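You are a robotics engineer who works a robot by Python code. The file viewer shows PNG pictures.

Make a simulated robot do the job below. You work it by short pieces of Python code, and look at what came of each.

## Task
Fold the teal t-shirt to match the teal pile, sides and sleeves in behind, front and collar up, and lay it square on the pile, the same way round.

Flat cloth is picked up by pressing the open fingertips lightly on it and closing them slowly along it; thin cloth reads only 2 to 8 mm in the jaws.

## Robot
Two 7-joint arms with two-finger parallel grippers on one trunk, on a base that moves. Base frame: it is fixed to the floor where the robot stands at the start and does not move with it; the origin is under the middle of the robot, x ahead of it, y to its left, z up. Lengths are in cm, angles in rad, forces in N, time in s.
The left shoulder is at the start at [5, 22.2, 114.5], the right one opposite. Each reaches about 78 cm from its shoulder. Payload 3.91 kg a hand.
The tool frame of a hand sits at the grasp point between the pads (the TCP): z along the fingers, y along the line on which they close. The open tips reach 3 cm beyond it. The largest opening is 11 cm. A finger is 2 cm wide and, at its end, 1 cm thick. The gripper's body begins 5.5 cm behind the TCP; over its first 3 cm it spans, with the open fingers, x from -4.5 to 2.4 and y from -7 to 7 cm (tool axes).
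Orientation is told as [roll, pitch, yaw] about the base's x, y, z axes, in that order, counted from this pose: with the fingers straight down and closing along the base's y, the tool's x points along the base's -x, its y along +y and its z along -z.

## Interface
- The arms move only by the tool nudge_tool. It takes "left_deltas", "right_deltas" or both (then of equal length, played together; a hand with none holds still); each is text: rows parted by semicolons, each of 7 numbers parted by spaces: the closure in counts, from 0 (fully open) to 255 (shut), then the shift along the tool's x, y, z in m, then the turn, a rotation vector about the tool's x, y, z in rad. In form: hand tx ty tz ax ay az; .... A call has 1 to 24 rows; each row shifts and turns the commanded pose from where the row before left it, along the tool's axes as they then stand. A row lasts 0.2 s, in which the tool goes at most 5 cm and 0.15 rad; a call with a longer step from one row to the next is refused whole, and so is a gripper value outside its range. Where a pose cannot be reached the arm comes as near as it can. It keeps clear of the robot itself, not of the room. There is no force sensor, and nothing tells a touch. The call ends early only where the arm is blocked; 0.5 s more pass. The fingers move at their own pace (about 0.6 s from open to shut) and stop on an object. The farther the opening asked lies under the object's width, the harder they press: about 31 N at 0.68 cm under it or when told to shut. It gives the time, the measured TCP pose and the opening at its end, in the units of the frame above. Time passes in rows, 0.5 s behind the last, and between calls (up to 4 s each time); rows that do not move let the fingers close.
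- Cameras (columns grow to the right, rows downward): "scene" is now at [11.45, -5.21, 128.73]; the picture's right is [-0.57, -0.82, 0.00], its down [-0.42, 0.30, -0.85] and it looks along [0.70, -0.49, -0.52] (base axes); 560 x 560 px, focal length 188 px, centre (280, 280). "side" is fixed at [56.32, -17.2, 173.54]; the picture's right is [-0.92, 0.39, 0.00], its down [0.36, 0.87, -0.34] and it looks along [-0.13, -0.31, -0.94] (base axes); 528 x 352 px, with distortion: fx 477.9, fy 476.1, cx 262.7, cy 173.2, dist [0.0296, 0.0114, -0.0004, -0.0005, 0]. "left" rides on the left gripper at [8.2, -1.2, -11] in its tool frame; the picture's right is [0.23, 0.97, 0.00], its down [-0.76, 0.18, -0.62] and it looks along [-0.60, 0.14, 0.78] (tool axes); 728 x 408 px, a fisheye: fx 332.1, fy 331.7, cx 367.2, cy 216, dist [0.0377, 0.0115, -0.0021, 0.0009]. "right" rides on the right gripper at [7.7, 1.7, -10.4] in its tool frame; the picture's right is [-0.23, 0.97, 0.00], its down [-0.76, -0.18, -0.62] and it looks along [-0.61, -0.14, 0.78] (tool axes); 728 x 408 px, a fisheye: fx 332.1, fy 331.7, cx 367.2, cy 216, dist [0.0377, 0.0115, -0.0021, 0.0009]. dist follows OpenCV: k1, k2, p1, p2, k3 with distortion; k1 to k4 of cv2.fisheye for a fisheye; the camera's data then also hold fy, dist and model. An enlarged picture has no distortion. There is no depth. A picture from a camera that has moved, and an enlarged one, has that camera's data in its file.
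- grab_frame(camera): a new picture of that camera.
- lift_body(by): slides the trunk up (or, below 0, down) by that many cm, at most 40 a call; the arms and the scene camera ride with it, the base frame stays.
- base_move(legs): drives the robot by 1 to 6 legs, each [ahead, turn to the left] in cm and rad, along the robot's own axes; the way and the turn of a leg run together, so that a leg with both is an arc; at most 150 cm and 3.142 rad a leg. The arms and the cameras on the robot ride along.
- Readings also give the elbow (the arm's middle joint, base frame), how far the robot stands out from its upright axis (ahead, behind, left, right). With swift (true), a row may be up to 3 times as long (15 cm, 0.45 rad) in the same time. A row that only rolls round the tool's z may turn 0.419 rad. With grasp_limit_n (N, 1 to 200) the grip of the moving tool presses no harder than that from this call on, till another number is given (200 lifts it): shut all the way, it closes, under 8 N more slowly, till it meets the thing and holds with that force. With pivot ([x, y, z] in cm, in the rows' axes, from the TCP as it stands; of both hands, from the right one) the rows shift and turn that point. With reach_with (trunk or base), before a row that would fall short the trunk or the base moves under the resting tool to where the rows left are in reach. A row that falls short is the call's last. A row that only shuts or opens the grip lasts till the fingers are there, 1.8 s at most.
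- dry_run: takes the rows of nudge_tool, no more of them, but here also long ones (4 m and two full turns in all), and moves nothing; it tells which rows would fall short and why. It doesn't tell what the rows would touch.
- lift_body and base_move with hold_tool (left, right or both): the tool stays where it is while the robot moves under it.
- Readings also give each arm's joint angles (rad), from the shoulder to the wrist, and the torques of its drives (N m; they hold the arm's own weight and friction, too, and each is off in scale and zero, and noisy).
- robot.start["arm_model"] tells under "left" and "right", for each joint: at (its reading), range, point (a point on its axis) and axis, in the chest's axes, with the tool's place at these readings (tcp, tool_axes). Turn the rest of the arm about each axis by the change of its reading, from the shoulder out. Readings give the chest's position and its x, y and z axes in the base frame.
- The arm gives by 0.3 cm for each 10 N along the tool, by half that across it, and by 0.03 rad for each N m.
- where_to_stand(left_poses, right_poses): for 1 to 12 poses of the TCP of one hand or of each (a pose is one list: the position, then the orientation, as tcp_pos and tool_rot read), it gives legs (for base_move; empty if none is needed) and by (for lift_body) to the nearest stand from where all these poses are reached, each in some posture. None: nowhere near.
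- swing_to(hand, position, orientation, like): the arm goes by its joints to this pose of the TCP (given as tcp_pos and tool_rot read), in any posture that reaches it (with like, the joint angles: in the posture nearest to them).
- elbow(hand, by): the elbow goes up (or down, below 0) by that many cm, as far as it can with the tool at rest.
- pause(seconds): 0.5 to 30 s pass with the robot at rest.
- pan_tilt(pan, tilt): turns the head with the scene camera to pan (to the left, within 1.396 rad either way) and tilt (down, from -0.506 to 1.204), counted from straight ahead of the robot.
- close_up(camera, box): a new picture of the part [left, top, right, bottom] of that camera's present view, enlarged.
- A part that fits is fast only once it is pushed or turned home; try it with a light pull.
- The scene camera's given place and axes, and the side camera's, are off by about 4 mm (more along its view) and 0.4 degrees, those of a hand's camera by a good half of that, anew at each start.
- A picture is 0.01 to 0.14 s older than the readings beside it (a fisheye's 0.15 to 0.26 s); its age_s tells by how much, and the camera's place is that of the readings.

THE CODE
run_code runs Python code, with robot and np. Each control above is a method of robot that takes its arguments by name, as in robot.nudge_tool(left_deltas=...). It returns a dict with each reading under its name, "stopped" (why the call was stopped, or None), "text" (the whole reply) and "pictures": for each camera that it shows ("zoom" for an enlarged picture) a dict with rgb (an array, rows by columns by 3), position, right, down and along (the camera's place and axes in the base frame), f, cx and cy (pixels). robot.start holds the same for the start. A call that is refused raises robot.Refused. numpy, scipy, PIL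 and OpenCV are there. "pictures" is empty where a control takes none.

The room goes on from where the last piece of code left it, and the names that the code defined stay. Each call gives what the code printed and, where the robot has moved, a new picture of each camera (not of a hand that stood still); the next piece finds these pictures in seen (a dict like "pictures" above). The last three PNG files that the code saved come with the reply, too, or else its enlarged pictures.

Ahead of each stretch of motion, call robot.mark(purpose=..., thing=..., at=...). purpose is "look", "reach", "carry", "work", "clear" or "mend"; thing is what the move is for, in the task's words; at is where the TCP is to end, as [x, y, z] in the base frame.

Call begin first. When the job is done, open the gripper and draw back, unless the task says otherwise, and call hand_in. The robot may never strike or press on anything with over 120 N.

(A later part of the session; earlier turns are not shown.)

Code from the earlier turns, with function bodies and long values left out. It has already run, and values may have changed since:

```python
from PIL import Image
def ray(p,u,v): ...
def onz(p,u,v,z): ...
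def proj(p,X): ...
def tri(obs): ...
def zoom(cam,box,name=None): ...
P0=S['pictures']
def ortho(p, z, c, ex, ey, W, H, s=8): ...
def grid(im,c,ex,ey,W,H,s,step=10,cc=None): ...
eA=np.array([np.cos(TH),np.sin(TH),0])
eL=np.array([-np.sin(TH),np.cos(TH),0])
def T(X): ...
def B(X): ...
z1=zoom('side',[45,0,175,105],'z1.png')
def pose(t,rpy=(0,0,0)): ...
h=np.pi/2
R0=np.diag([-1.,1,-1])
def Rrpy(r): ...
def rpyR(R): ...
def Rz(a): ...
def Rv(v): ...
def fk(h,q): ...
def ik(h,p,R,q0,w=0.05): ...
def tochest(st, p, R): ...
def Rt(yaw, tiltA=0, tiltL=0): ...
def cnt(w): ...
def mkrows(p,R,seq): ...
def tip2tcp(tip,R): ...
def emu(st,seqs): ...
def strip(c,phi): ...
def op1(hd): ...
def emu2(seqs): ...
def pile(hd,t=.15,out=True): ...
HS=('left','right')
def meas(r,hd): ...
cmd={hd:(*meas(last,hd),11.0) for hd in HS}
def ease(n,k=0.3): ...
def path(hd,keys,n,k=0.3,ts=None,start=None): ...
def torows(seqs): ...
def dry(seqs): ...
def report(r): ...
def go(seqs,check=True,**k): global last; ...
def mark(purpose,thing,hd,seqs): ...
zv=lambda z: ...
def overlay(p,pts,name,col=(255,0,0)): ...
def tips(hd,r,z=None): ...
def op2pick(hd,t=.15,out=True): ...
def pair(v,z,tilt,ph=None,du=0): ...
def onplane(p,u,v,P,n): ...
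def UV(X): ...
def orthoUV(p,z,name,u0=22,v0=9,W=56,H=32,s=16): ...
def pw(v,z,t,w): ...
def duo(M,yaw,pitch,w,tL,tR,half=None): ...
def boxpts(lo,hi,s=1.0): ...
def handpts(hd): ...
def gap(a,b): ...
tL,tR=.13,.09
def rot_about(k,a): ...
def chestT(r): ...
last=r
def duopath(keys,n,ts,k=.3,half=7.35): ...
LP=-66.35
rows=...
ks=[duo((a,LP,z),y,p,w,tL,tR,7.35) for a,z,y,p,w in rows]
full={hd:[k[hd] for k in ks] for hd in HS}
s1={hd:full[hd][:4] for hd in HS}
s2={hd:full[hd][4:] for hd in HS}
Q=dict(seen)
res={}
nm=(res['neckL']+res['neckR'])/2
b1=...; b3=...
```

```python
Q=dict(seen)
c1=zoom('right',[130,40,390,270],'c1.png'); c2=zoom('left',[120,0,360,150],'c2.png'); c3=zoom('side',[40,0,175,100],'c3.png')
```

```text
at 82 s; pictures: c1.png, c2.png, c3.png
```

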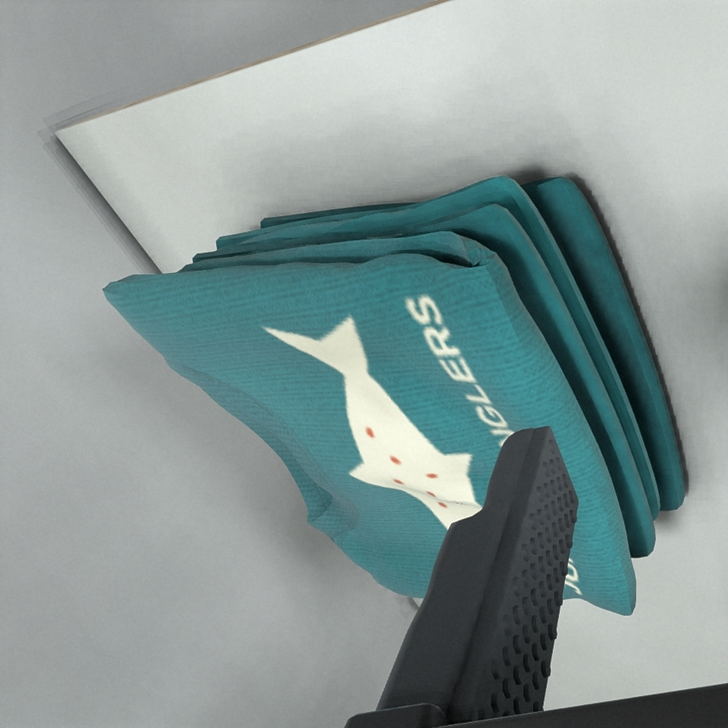

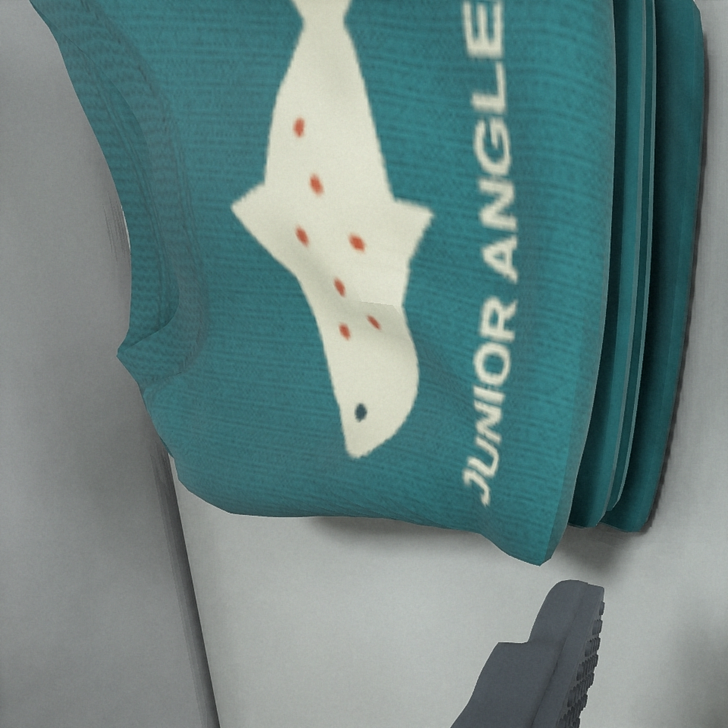

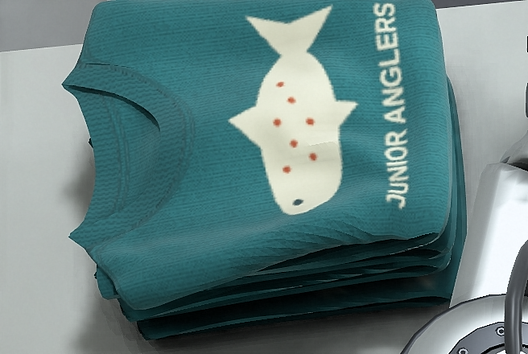

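```python
for k_,o in {'foldL':[(c3,443,230),(c2,545,565),(c1,634,612)],'foldR':[(c3,433,2),(c1,490,255)],'neckL':[(c3,69,235),(c2,118,353),(c1,308,520)],'neckR':[(c3,63,84),(c2,30,3)],'shL':[(c3,125,300),(c2,190,497)],'shR':[(c3,98,0),(c1,104,289)],'fin':[(c3,228,120),(c2,231,207),(c1,349,473)],'fin2':[(c3,358,104),(c2,434,212),(c1,472,455)],'eye':[(c3,298,202),(c2,360,411)],'tailtop':[(c3,245,17),(c1,263,327)],'tailbot':[(c3,332,5),(c1,351,316)],'dot':[(c3,313,156),(c2,374,322),(c1,442,504)],'pile botL':[(c2,640,530),(c1,681,503),(b1,175,424)],'pile topL':[(c2,595,527),(c1,650,553)]}.items():
    X,e=tri(o); print(k_,T(X),e)
A_=ortho(z1,85.8,B([85,-66,0]),-eL,-eA,32,32,14); B_=ortho(c3,88.7,B([85,-66,0]),-eL,-eA,32,32,14)
Image.fromarray(np.hstack([grid(A_,0,0,0,32,32,14,5),grid(B_,0,0,0,32,32,14,5)])).save('o.png')
d=np.abs(Q['side']['rgb'].astype(int)-P0['side']['rgb'].astype(int))
e1=zoom('side',[45,50,115,105],'e1.png')
```

```text
foldL [ 73.65 -57.46  88.73] [0.3, 0.12, 0.18]
foldR [ 73.58 -74.62  87.71] [0.28, 0.28]
neckL [ 95.46 -60.39  88.03] [0.34, 0.15, 0.24]
neckR [ 95.75 -70.75  88.34] [0.19, 0.19]
shL [ 91.88 -55.3   88.46] [0.24, 0.24]
shR [ 93.34 -75.73  89.47] [0.2, 0.2]
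fin [ 85.67 -66.08  89.63] [0.35, 0.14, 0.22]
fin2 [ 78.23 -66.93  88.79] [0.36, 0.18, 0.19]
eye [ 81.94 -60.67  88.43] [0.25, 0.25]
tailtop [ 84.6  -73.5   89.44] [0.3, 0.3]
tailbot [ 79.36 -73.7   89.45] [0.28, 0.28]
dot [ 81.23 -63.79  88.74] [0.6, 0.14, 0.73]
pile botL [ 74.3  -57.76  81.29] [0.13, 0.09, 0.04]
pile topL [ 73.92 -58.46  85.68] [0.13, 0.13]
at 82 s; pictures: o.png, e1.png
```

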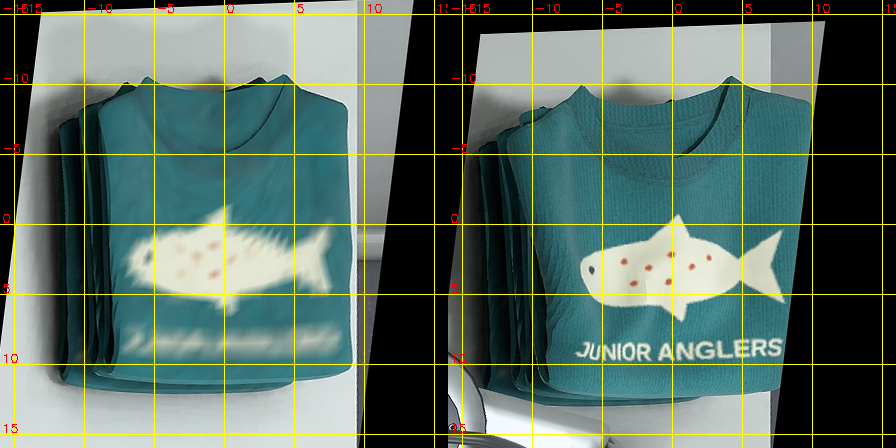

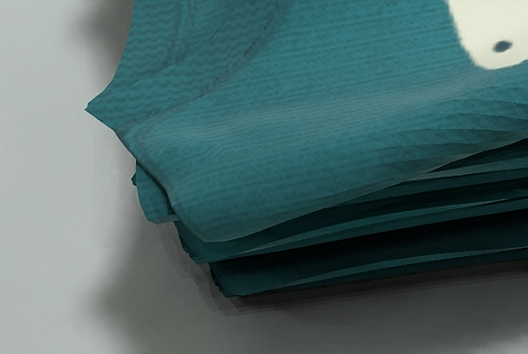

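```python
for z in (87.3,88.3):
    print('z',z)
    print(' left edge, left cam',[T(onz(c2,*uv,z))[:2] for uv in [(178,482),(215,510),(260,517),(330,515),(430,522),(500,545),(540,565)]])
    print(' left edge, side cam',[T(onz(c3,*uv,z))[:2] for uv in [(108,275),(135,307),(200,298),(280,272),(360,252),(440,235)]])
    print(' left edge, scene',[T(onz(b1,*uv,z))[:2] for uv in [(84,196),(86,207),(110,242),(135,275)]])
for z in (88.3,89.3):
    print('z',z,' right edge, right cam',[T(onz(c1,*uv,z))[:2] for uv in [(104,289),(140,275),(250,264),(350,262),(420,253),(480,265)]])
print('hem half right',[T(onz(c1,*uv,86.8))[:2] for uv in [(185,266),(280,249),(380,237),(455,232)]])
print('hem half left',[T(onz(e1,*uv,z))[:2] for z in (86.3,87) for uv in [(135,175),(150,220),(178,218)]])
f1=zoom('scene',[268,240,308,300],'f1.png'); f2=zoom('right',[140,55,320,135],'f2.png')
```

```text
z 87.3
 left edge, left cam [array([ 94.66, -55.38]), array([ 92.51, -54.66]), array([ 89.68, -55.04]), array([ 85.5 , -56.16]), array([ 80.22, -57.19]), array([ 76.87, -57.16]), array([ 75.02, -56.89])]
 left edge, side cam [array([ 93.14, -57.59]), array([ 91.56, -55.26]), array([ 87.82, -55.4 ]), array([ 83.19, -56.57]), array([ 78.52, -57.35]), array([ 73.81, -57.93])]
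 left edge, scene [array([ 92.57, -55.68]), array([ 91.19, -55.54]), array([ 86.76, -56.32]), array([ 82.9 , -57.15])]
z 88.3
 left edge, left cam [array([ 93.09, -55.8 ]), array([ 91.03, -55.11]), array([ 88.32, -55.48]), array([ 84.33, -56.55]), array([ 79.28, -57.53]), array([ 76.08, -57.5 ]), array([ 74.31, -57.24])]
 left edge, side cam [array([ 92.75, -56.94]), array([ 91.18, -54.64]), array([ 87.49, -54.77]), array([ 82.91, -55.93]), array([ 78.29, -56.7 ]), array([ 73.64, -57.27])]
 left edge, scene [array([ 91.21, -55.42]), array([ 89.87, -55.28]), array([ 85.55, -56.04]), array([ 81.78, -56.85])]
z 88.3  right edge, right cam [array([ 96.3 , -75.36]), array([ 92.72, -75.76]), array([ 85.12, -75.62]), array([ 79.72, -75.23]), array([ 76.25, -75.25]), array([ 73.95, -74.64])]
z 89.3  right edge, right cam [array([ 94.11, -75.73]), array([ 90.73, -76.11]), array([ 83.55, -75.97]), array([ 78.45, -75.61]), array([ 75.17, -75.63]), array([ 73.  , -75.05])]
hem half right [array([ 91.86, -75.36]), array([ 85.06, -75.51]), array([ 79.38, -75.43]), array([ 75.81, -75.24])]
hem half left [array([ 94.25, -58.47]), array([ 93.74, -56.73]), array([ 92.84, -56.69]), array([ 93.96, -58.01]), array([ 93.46, -56.28]), array([ 92.57, -56.25])]
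at 82 s; pictures: f1.png, f2.png
```

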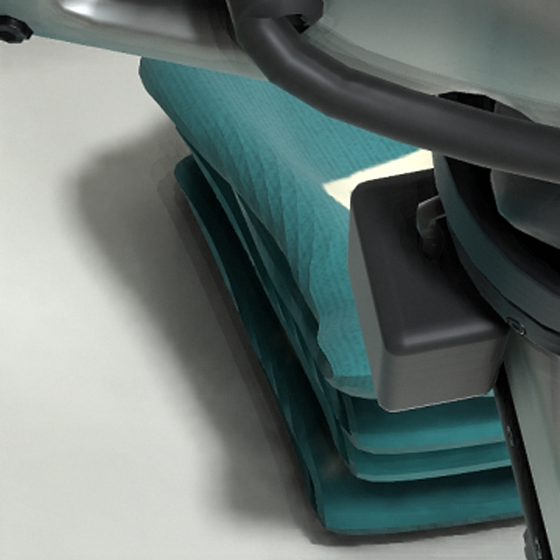

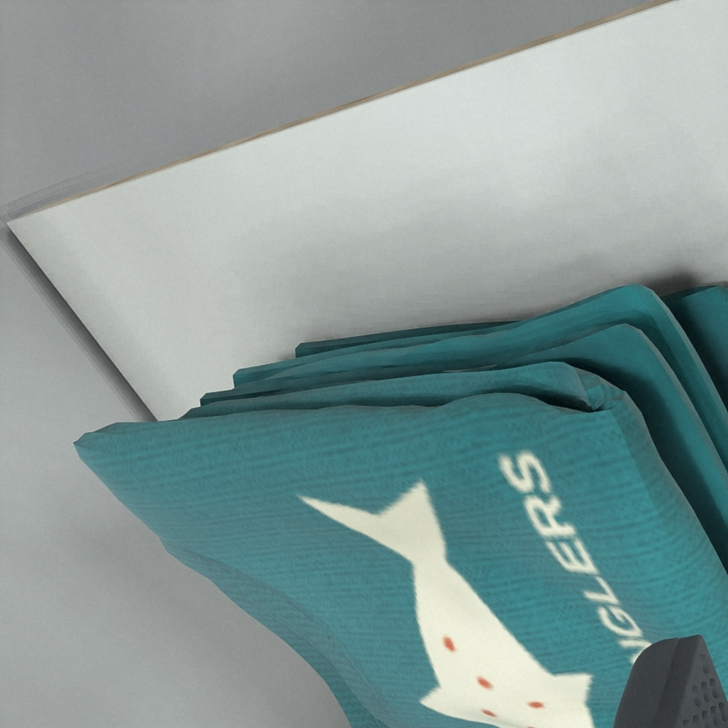

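```python
def LR(p,t=0,y=0): return Rz(y)@Rv([0,-p,0])@Rv([-t,0,0])@Rz(h)@R0
sa=path('left',[((78,-53,94),LR(.5,.08),1.5),((89,-52,90),LR(.55,.04),0),((90.8,-53.2,88.2),LR(.55,.03),0)],14,ts=[.48,.86,1])
sa=[(a,b,w) for (a,b,_),w in zip(sa,[4.5,3.8,3.1,2.4,1.7,1.0]+[0]*8)]
sb=path('left',[((90.8,-57.4,87.1),LR(.55,.03),0)],9,start=sa[-1])
print(dry({'left':sa+sb}))
print([round(float(gap(a,cmd['right'])),1) for a in sa+sb])
mark('work','teal t-shirt','left',{'left':sa+sb})
r=go({'left':sa+sb})
c3=zoom('side',[40,0,175,100],'c3.png'); c1=zoom('right',[130,40,390,270],'c1.png'); c2=zoom('left',[200,0,560,260],'c2.png')
```

```text
every row is in reach
[1.8, 2.4, 3.3, 4.4, 5.5, 6.5, 7.6, 9.0, 11.0, 13.1, 14.4, 15.0, 14.9, 14.9, 14.8, 14.5, 14.0, 13.5, 12.9, 12.4, 12.0, 11.7, 11.6]
t 87.2 stopped None chest [14.82, -48.21, 114.5]
left tip [ 90.69 -57.66  87.1 ] err [-0.11 -0.26 -0.  ] rot err [-7.  4. -9.] w 0.0 
   q [1.48, -0.04, -1.758, 0.845, -2.037, 1.136, -0.29] tq [18.92, -0.65, 6.45, 0.88, -0.32, -0.4, 0.02]
right tip [ 63.83 -73.63  95.74] err [-0.18  0.06 -0.06] rot err [ 4.  3. -3.] w 4.51 
   q [1.365, 1.182, -1.295, 2.224, -1.833, 1.328, 2.402] tq [8.17, 1.43, 5.76, 0.52, -0.26, -0.34, 0.07]
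at 87 s; pictures: scene, left, side, c3.png, c1.png, c2.png
```

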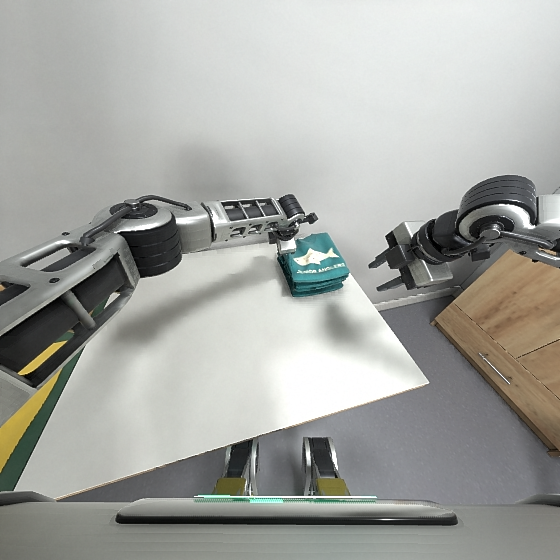

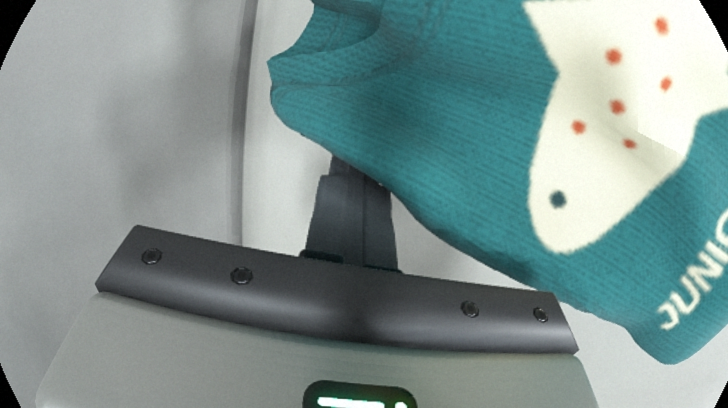

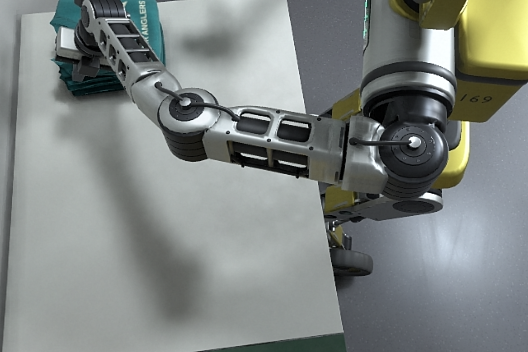

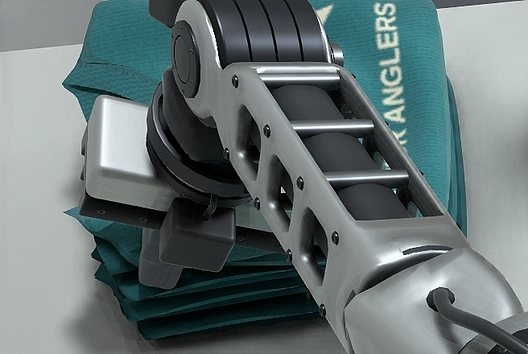

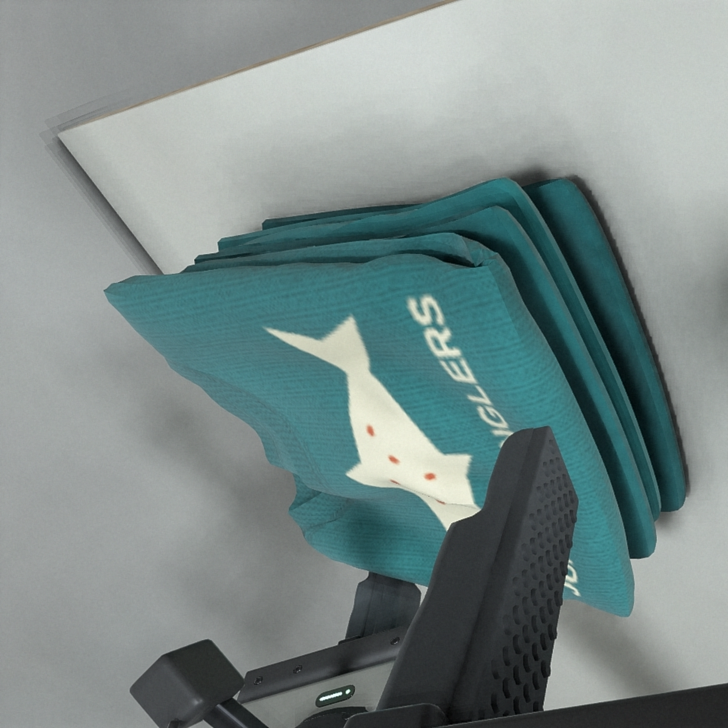

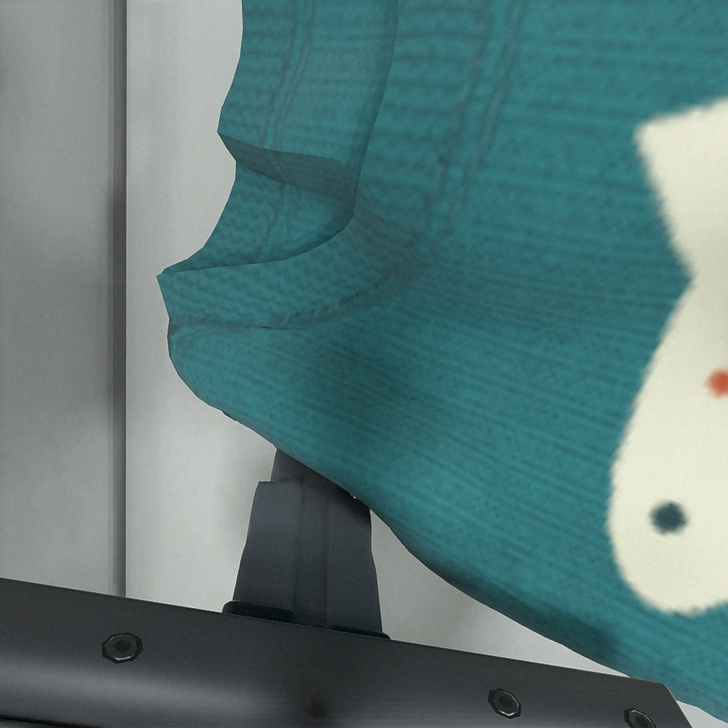

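```python
sa=path('left',[((90.8,-54.3,87.1),LR(.55,.03),0),((88.5,-50.5,89),LR(.54,.03),0),((78,-46,95),LR(.5,.03),0),((70,-45,98),LR(.45,.03),0)],22,ts=[.25,.42,.76,1],k=.25)
sa=[(a,b,w) for (a,b,_),w in zip(sa,[0]*11+list(np.linspace(1.2,11,9))+[11]*2)]
sr=[(cmd['right'][0],cmd['right'][1],cmd['right'][2])]*22
mark('clear','teal t-shirt','left',{'left':sa})
r=go({'left':sa})
c3=zoom('side',[40,0,175,100],'c3.png'); c1=zoom('right',[130,40,390,270],'c1.png'); b1=zoom('scene',[260,215,360,315],'b1.png')
```

```text
t 92.1 stopped None chest [14.82, -48.21, 114.4]
left tip [ 69.92 -45.21  97.94] err [-0.08 -0.21 -0.06] rot err [-4.  0. -6.] w 10.98 
   q [1.775, 0.496, -1.656, 2.117, -1.852, 1.581, 0.281] tq [14.31, -0.16, 7.99, -0.14, -0.38, 0.09, 0.04]
right tip [ 63.83 -73.64  95.74] err [-0.18  0.05 -0.06] rot err [ 5.  3. -3.] w 4.51 
   q [1.368, 1.182, -1.293, 2.224, -1.829, 1.33, 2.402] tq [8.25, 1.35, 5.78, 0.52, -0.27, -0.32, 0.07]
at 92 s; pictures: scene, left, side, c3.png, c1.png, b1.png
```

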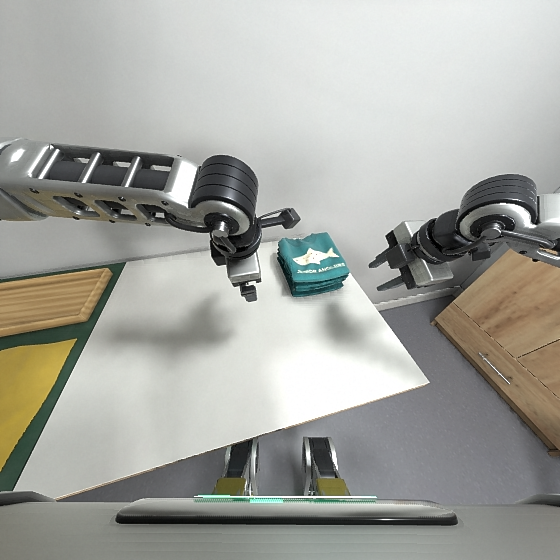

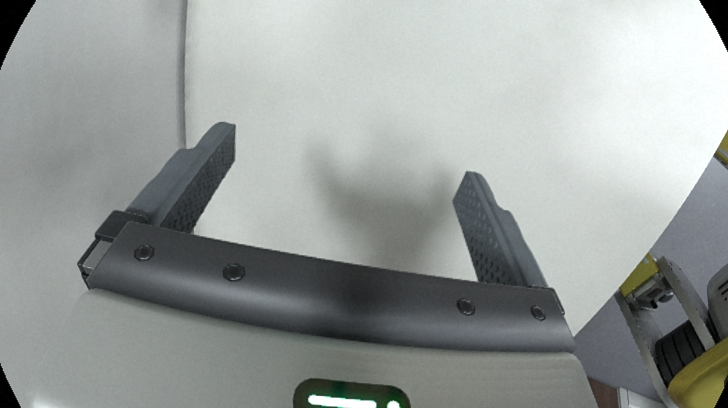

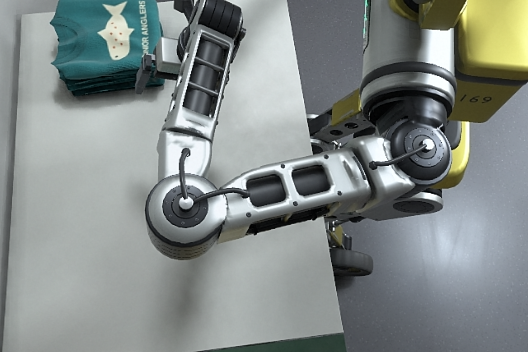

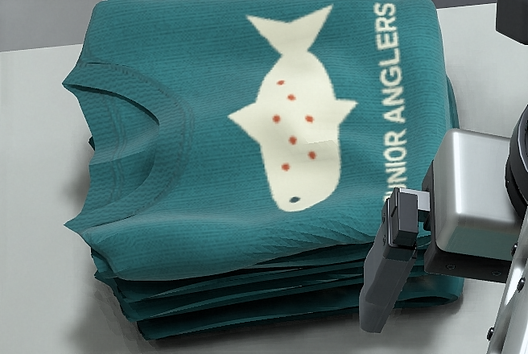

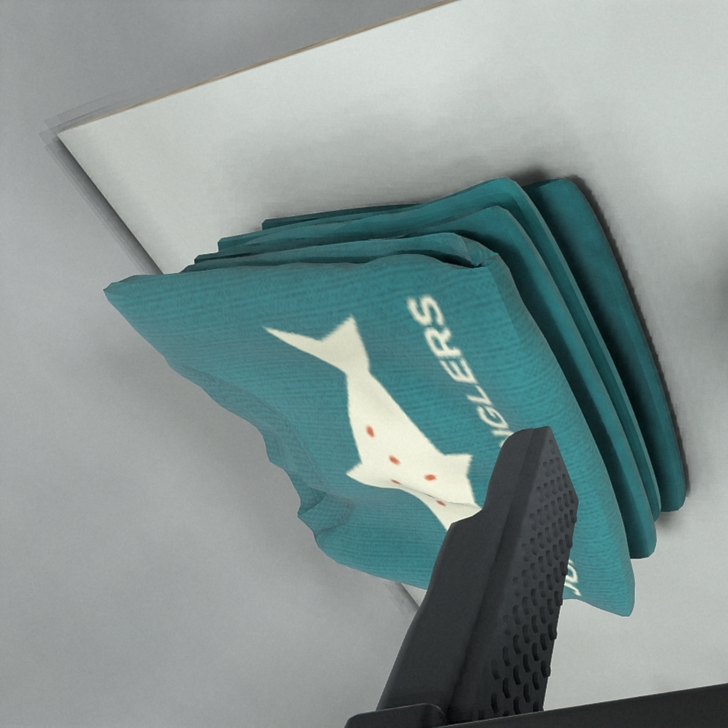

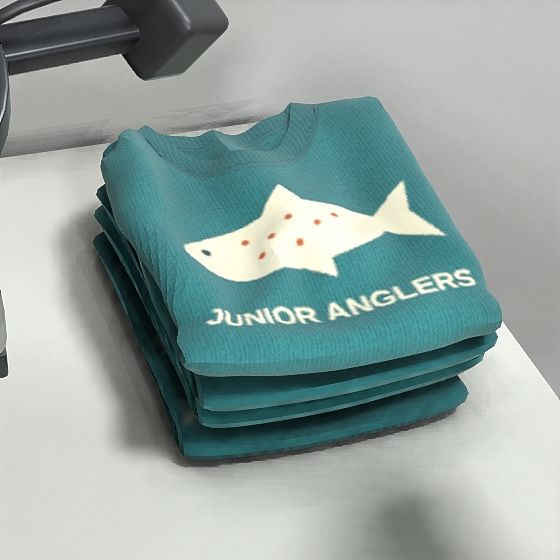

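```python
c3=zoom('side',[40,0,175,100],'c3.png'); c1=zoom('right',[130,40,390,270]); b1=zoom('scene',[260,215,360,315],'b1.png')
for k_,o in {'foldL':[(b1,186,365),(c1,632,613)],'foldR':[(b1,499,318),(c3,434,2),(c1,491,256)],'neckL':[(b1,145,125),(c3,64,226),(c1,297,514)],'neckR':[(b1,291,103),(c3,63,84)],'shL':[(b1,108,146),(c3,108,272)],'shR':[(b1,375,97),(c1,105,290)],'fin':[(b1,278,184),(c3,227,117),(c1,346,475)],'pile botL':[(b1,186,452),(c1,682,505)],'pile botR':[(b1,467,392),(c1,572,178)]}.items():
    X,e=tri(o); print(k_,T(X),e)
for z in (88,89):
    print(z,'left edge scene',[T(onz(b1,*uv,z))[:2] for uv in [(101,160),(104,185),(118,222),(150,275),(178,335)]])
    print(z,'left edge side',[T(onz(c3,*uv,z))[:2] for uv in [(115,277),(160,282),(230,270),(300,260)]])
print(last['left_width'],last['right_width'],meas(last,'left')[0],meas(last,'right')[0])
g=zoom('scene',[0,230,200,480],'g.png')
```

```text
foldL [ 73.95 -57.49  88.74] [0.04, 0.04]
foldR [ 73.58 -74.63  87.96] [0.34, 0.47, 0.18]
neckL [ 95.73 -61.1   88.15] [0.19, 0.43, 0.24]
neckR [ 95.81 -71.02  88.21] [0.31, 0.31]
shL [ 92.9  -57.61  88.63] [0.6, 0.6]
shR [ 93.27 -75.88  89.71] [0.02, 0.02]
fin [ 85.6  -66.26  89.83] [0.21, 0.39, 0.22]
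pile botL [ 74.19 -57.93  81.51] [0.05, 0.05]
pile botR [ 74.17 -74.85  81.75] [0.18, 0.18]
88 left edge scene [array([ 93.07, -57.62]), array([ 90.47, -57.2 ]), array([ 86.74, -57.16]), array([ 81.73, -57.75]), array([ 76.77, -57.93])]
88 left edge side [array([ 92.46, -56.95]), array([ 89.88, -56.3 ]), array([ 85.86, -56.61]), array([ 81.83, -56.78])]
89 left edge scene [array([ 91.67, -57.3 ]), array([ 89.14, -56.89]), array([ 85.51, -56.85]), array([ 80.63, -57.43]), array([ 75.79, -57.6 ])]
89 left edge side [array([ 92.07, -56.3 ]), array([ 89.52, -55.66]), array([ 85.55, -55.96]), array([ 81.56, -56.13])]
10.98 4.51 [ 69.92 -45.21  97.94] [ 63.83 -73.64  95.74]
at 92 s; pictures: c3.png, b1.png, g.png
```

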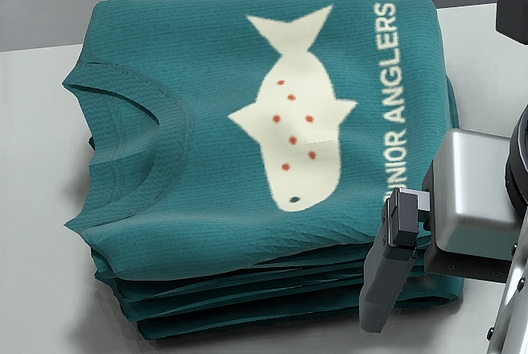

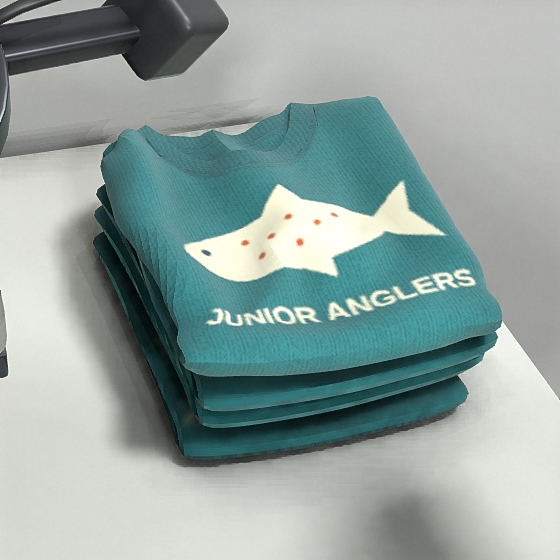

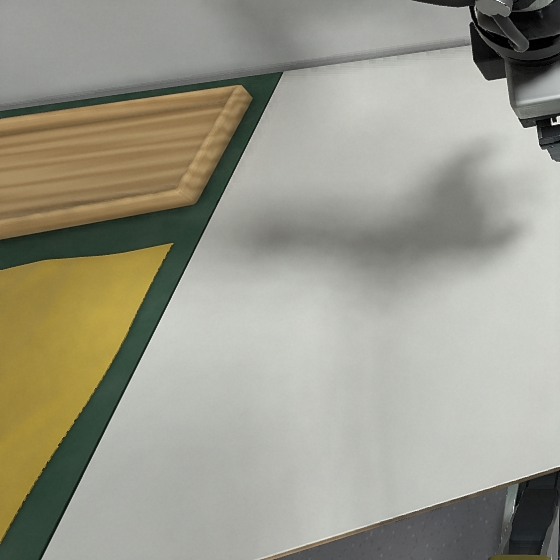

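```python
c=cmd['right']
sa=path('right',[(c[0]+np.array([-1.5,-4,4]),c[1],11)],7)
sa=[(a,b,w) for (a,b,_),w in zip(sa,np.linspace(5.4,11,7))]
mark('clear','teal t-shirt','right',{'right':sa})
r=go({'right':sa})
b1n=zoom('scene',[260,215,360,315],'b1.png')
print('picture change',np.abs(b1n['rgb'][90:470,90:510].astype(float)-b1['rgb'][90:470,90:510]).mean())
```

```text
t 93.9 stopped None chest [14.83, -48.21, 114.4]
left tip [ 69.94 -45.2   97.93] err [-0.06 -0.2  -0.07] rot err [-4.  0. -6.] w 10.98 
   q [1.775, 0.496, -1.656, 2.117, -1.852, 1.581, 0.279] tq [14.03, 0.31, 8.04, -0.24, -0.45, 0.05, 0.02]
right tip [ 62.33 -77.72  99.69] err [-0.17 -0.03 -0.11] rot err [ 5.  3. -2.] w 11.01 
   q [1.424, 1.309, -1.211, 2.194, -1.667, 1.377, 2.241] tq [7.8, 1.58, 5.93, -0.02, -0.16, -0.32, 0.03]
picture change 4.133502506265664
at 94 s; pictures: scene, right, side, b1.png
```

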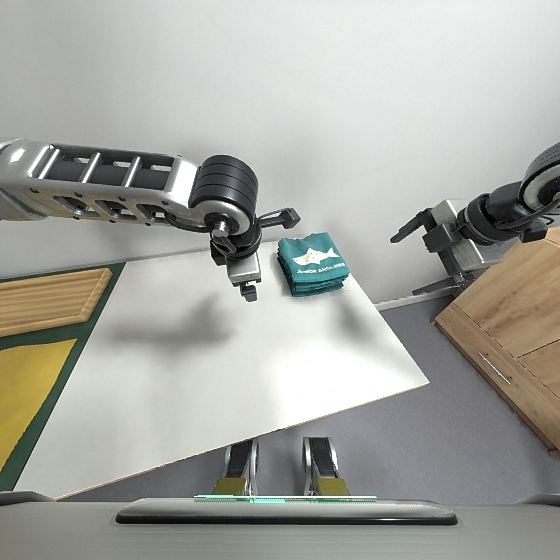

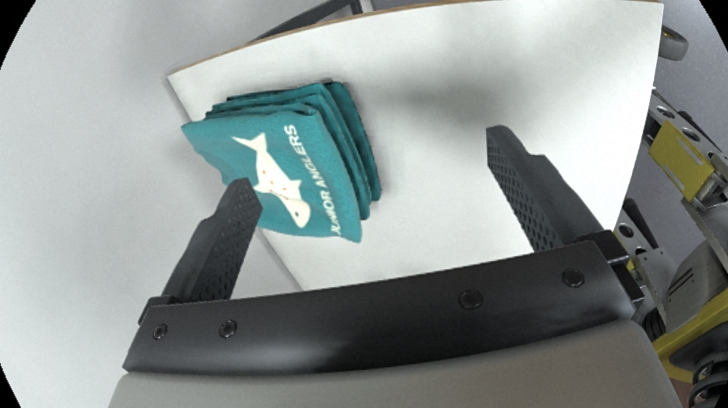

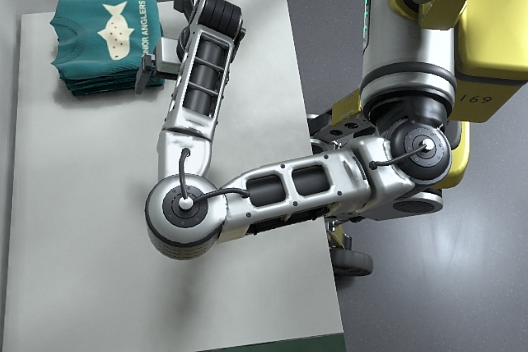

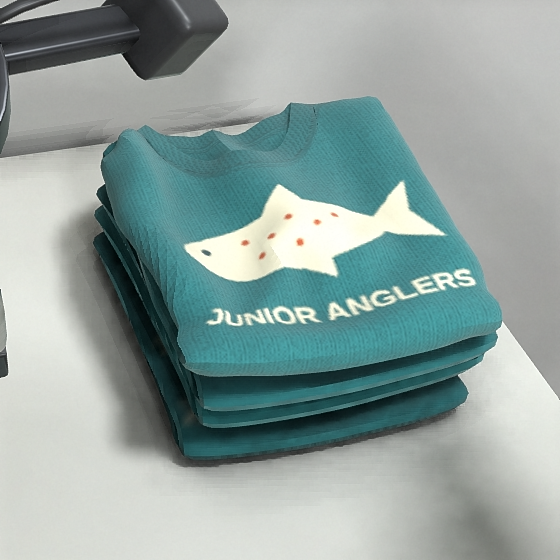

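Request:
hand_in()

```text
Handed in.
```

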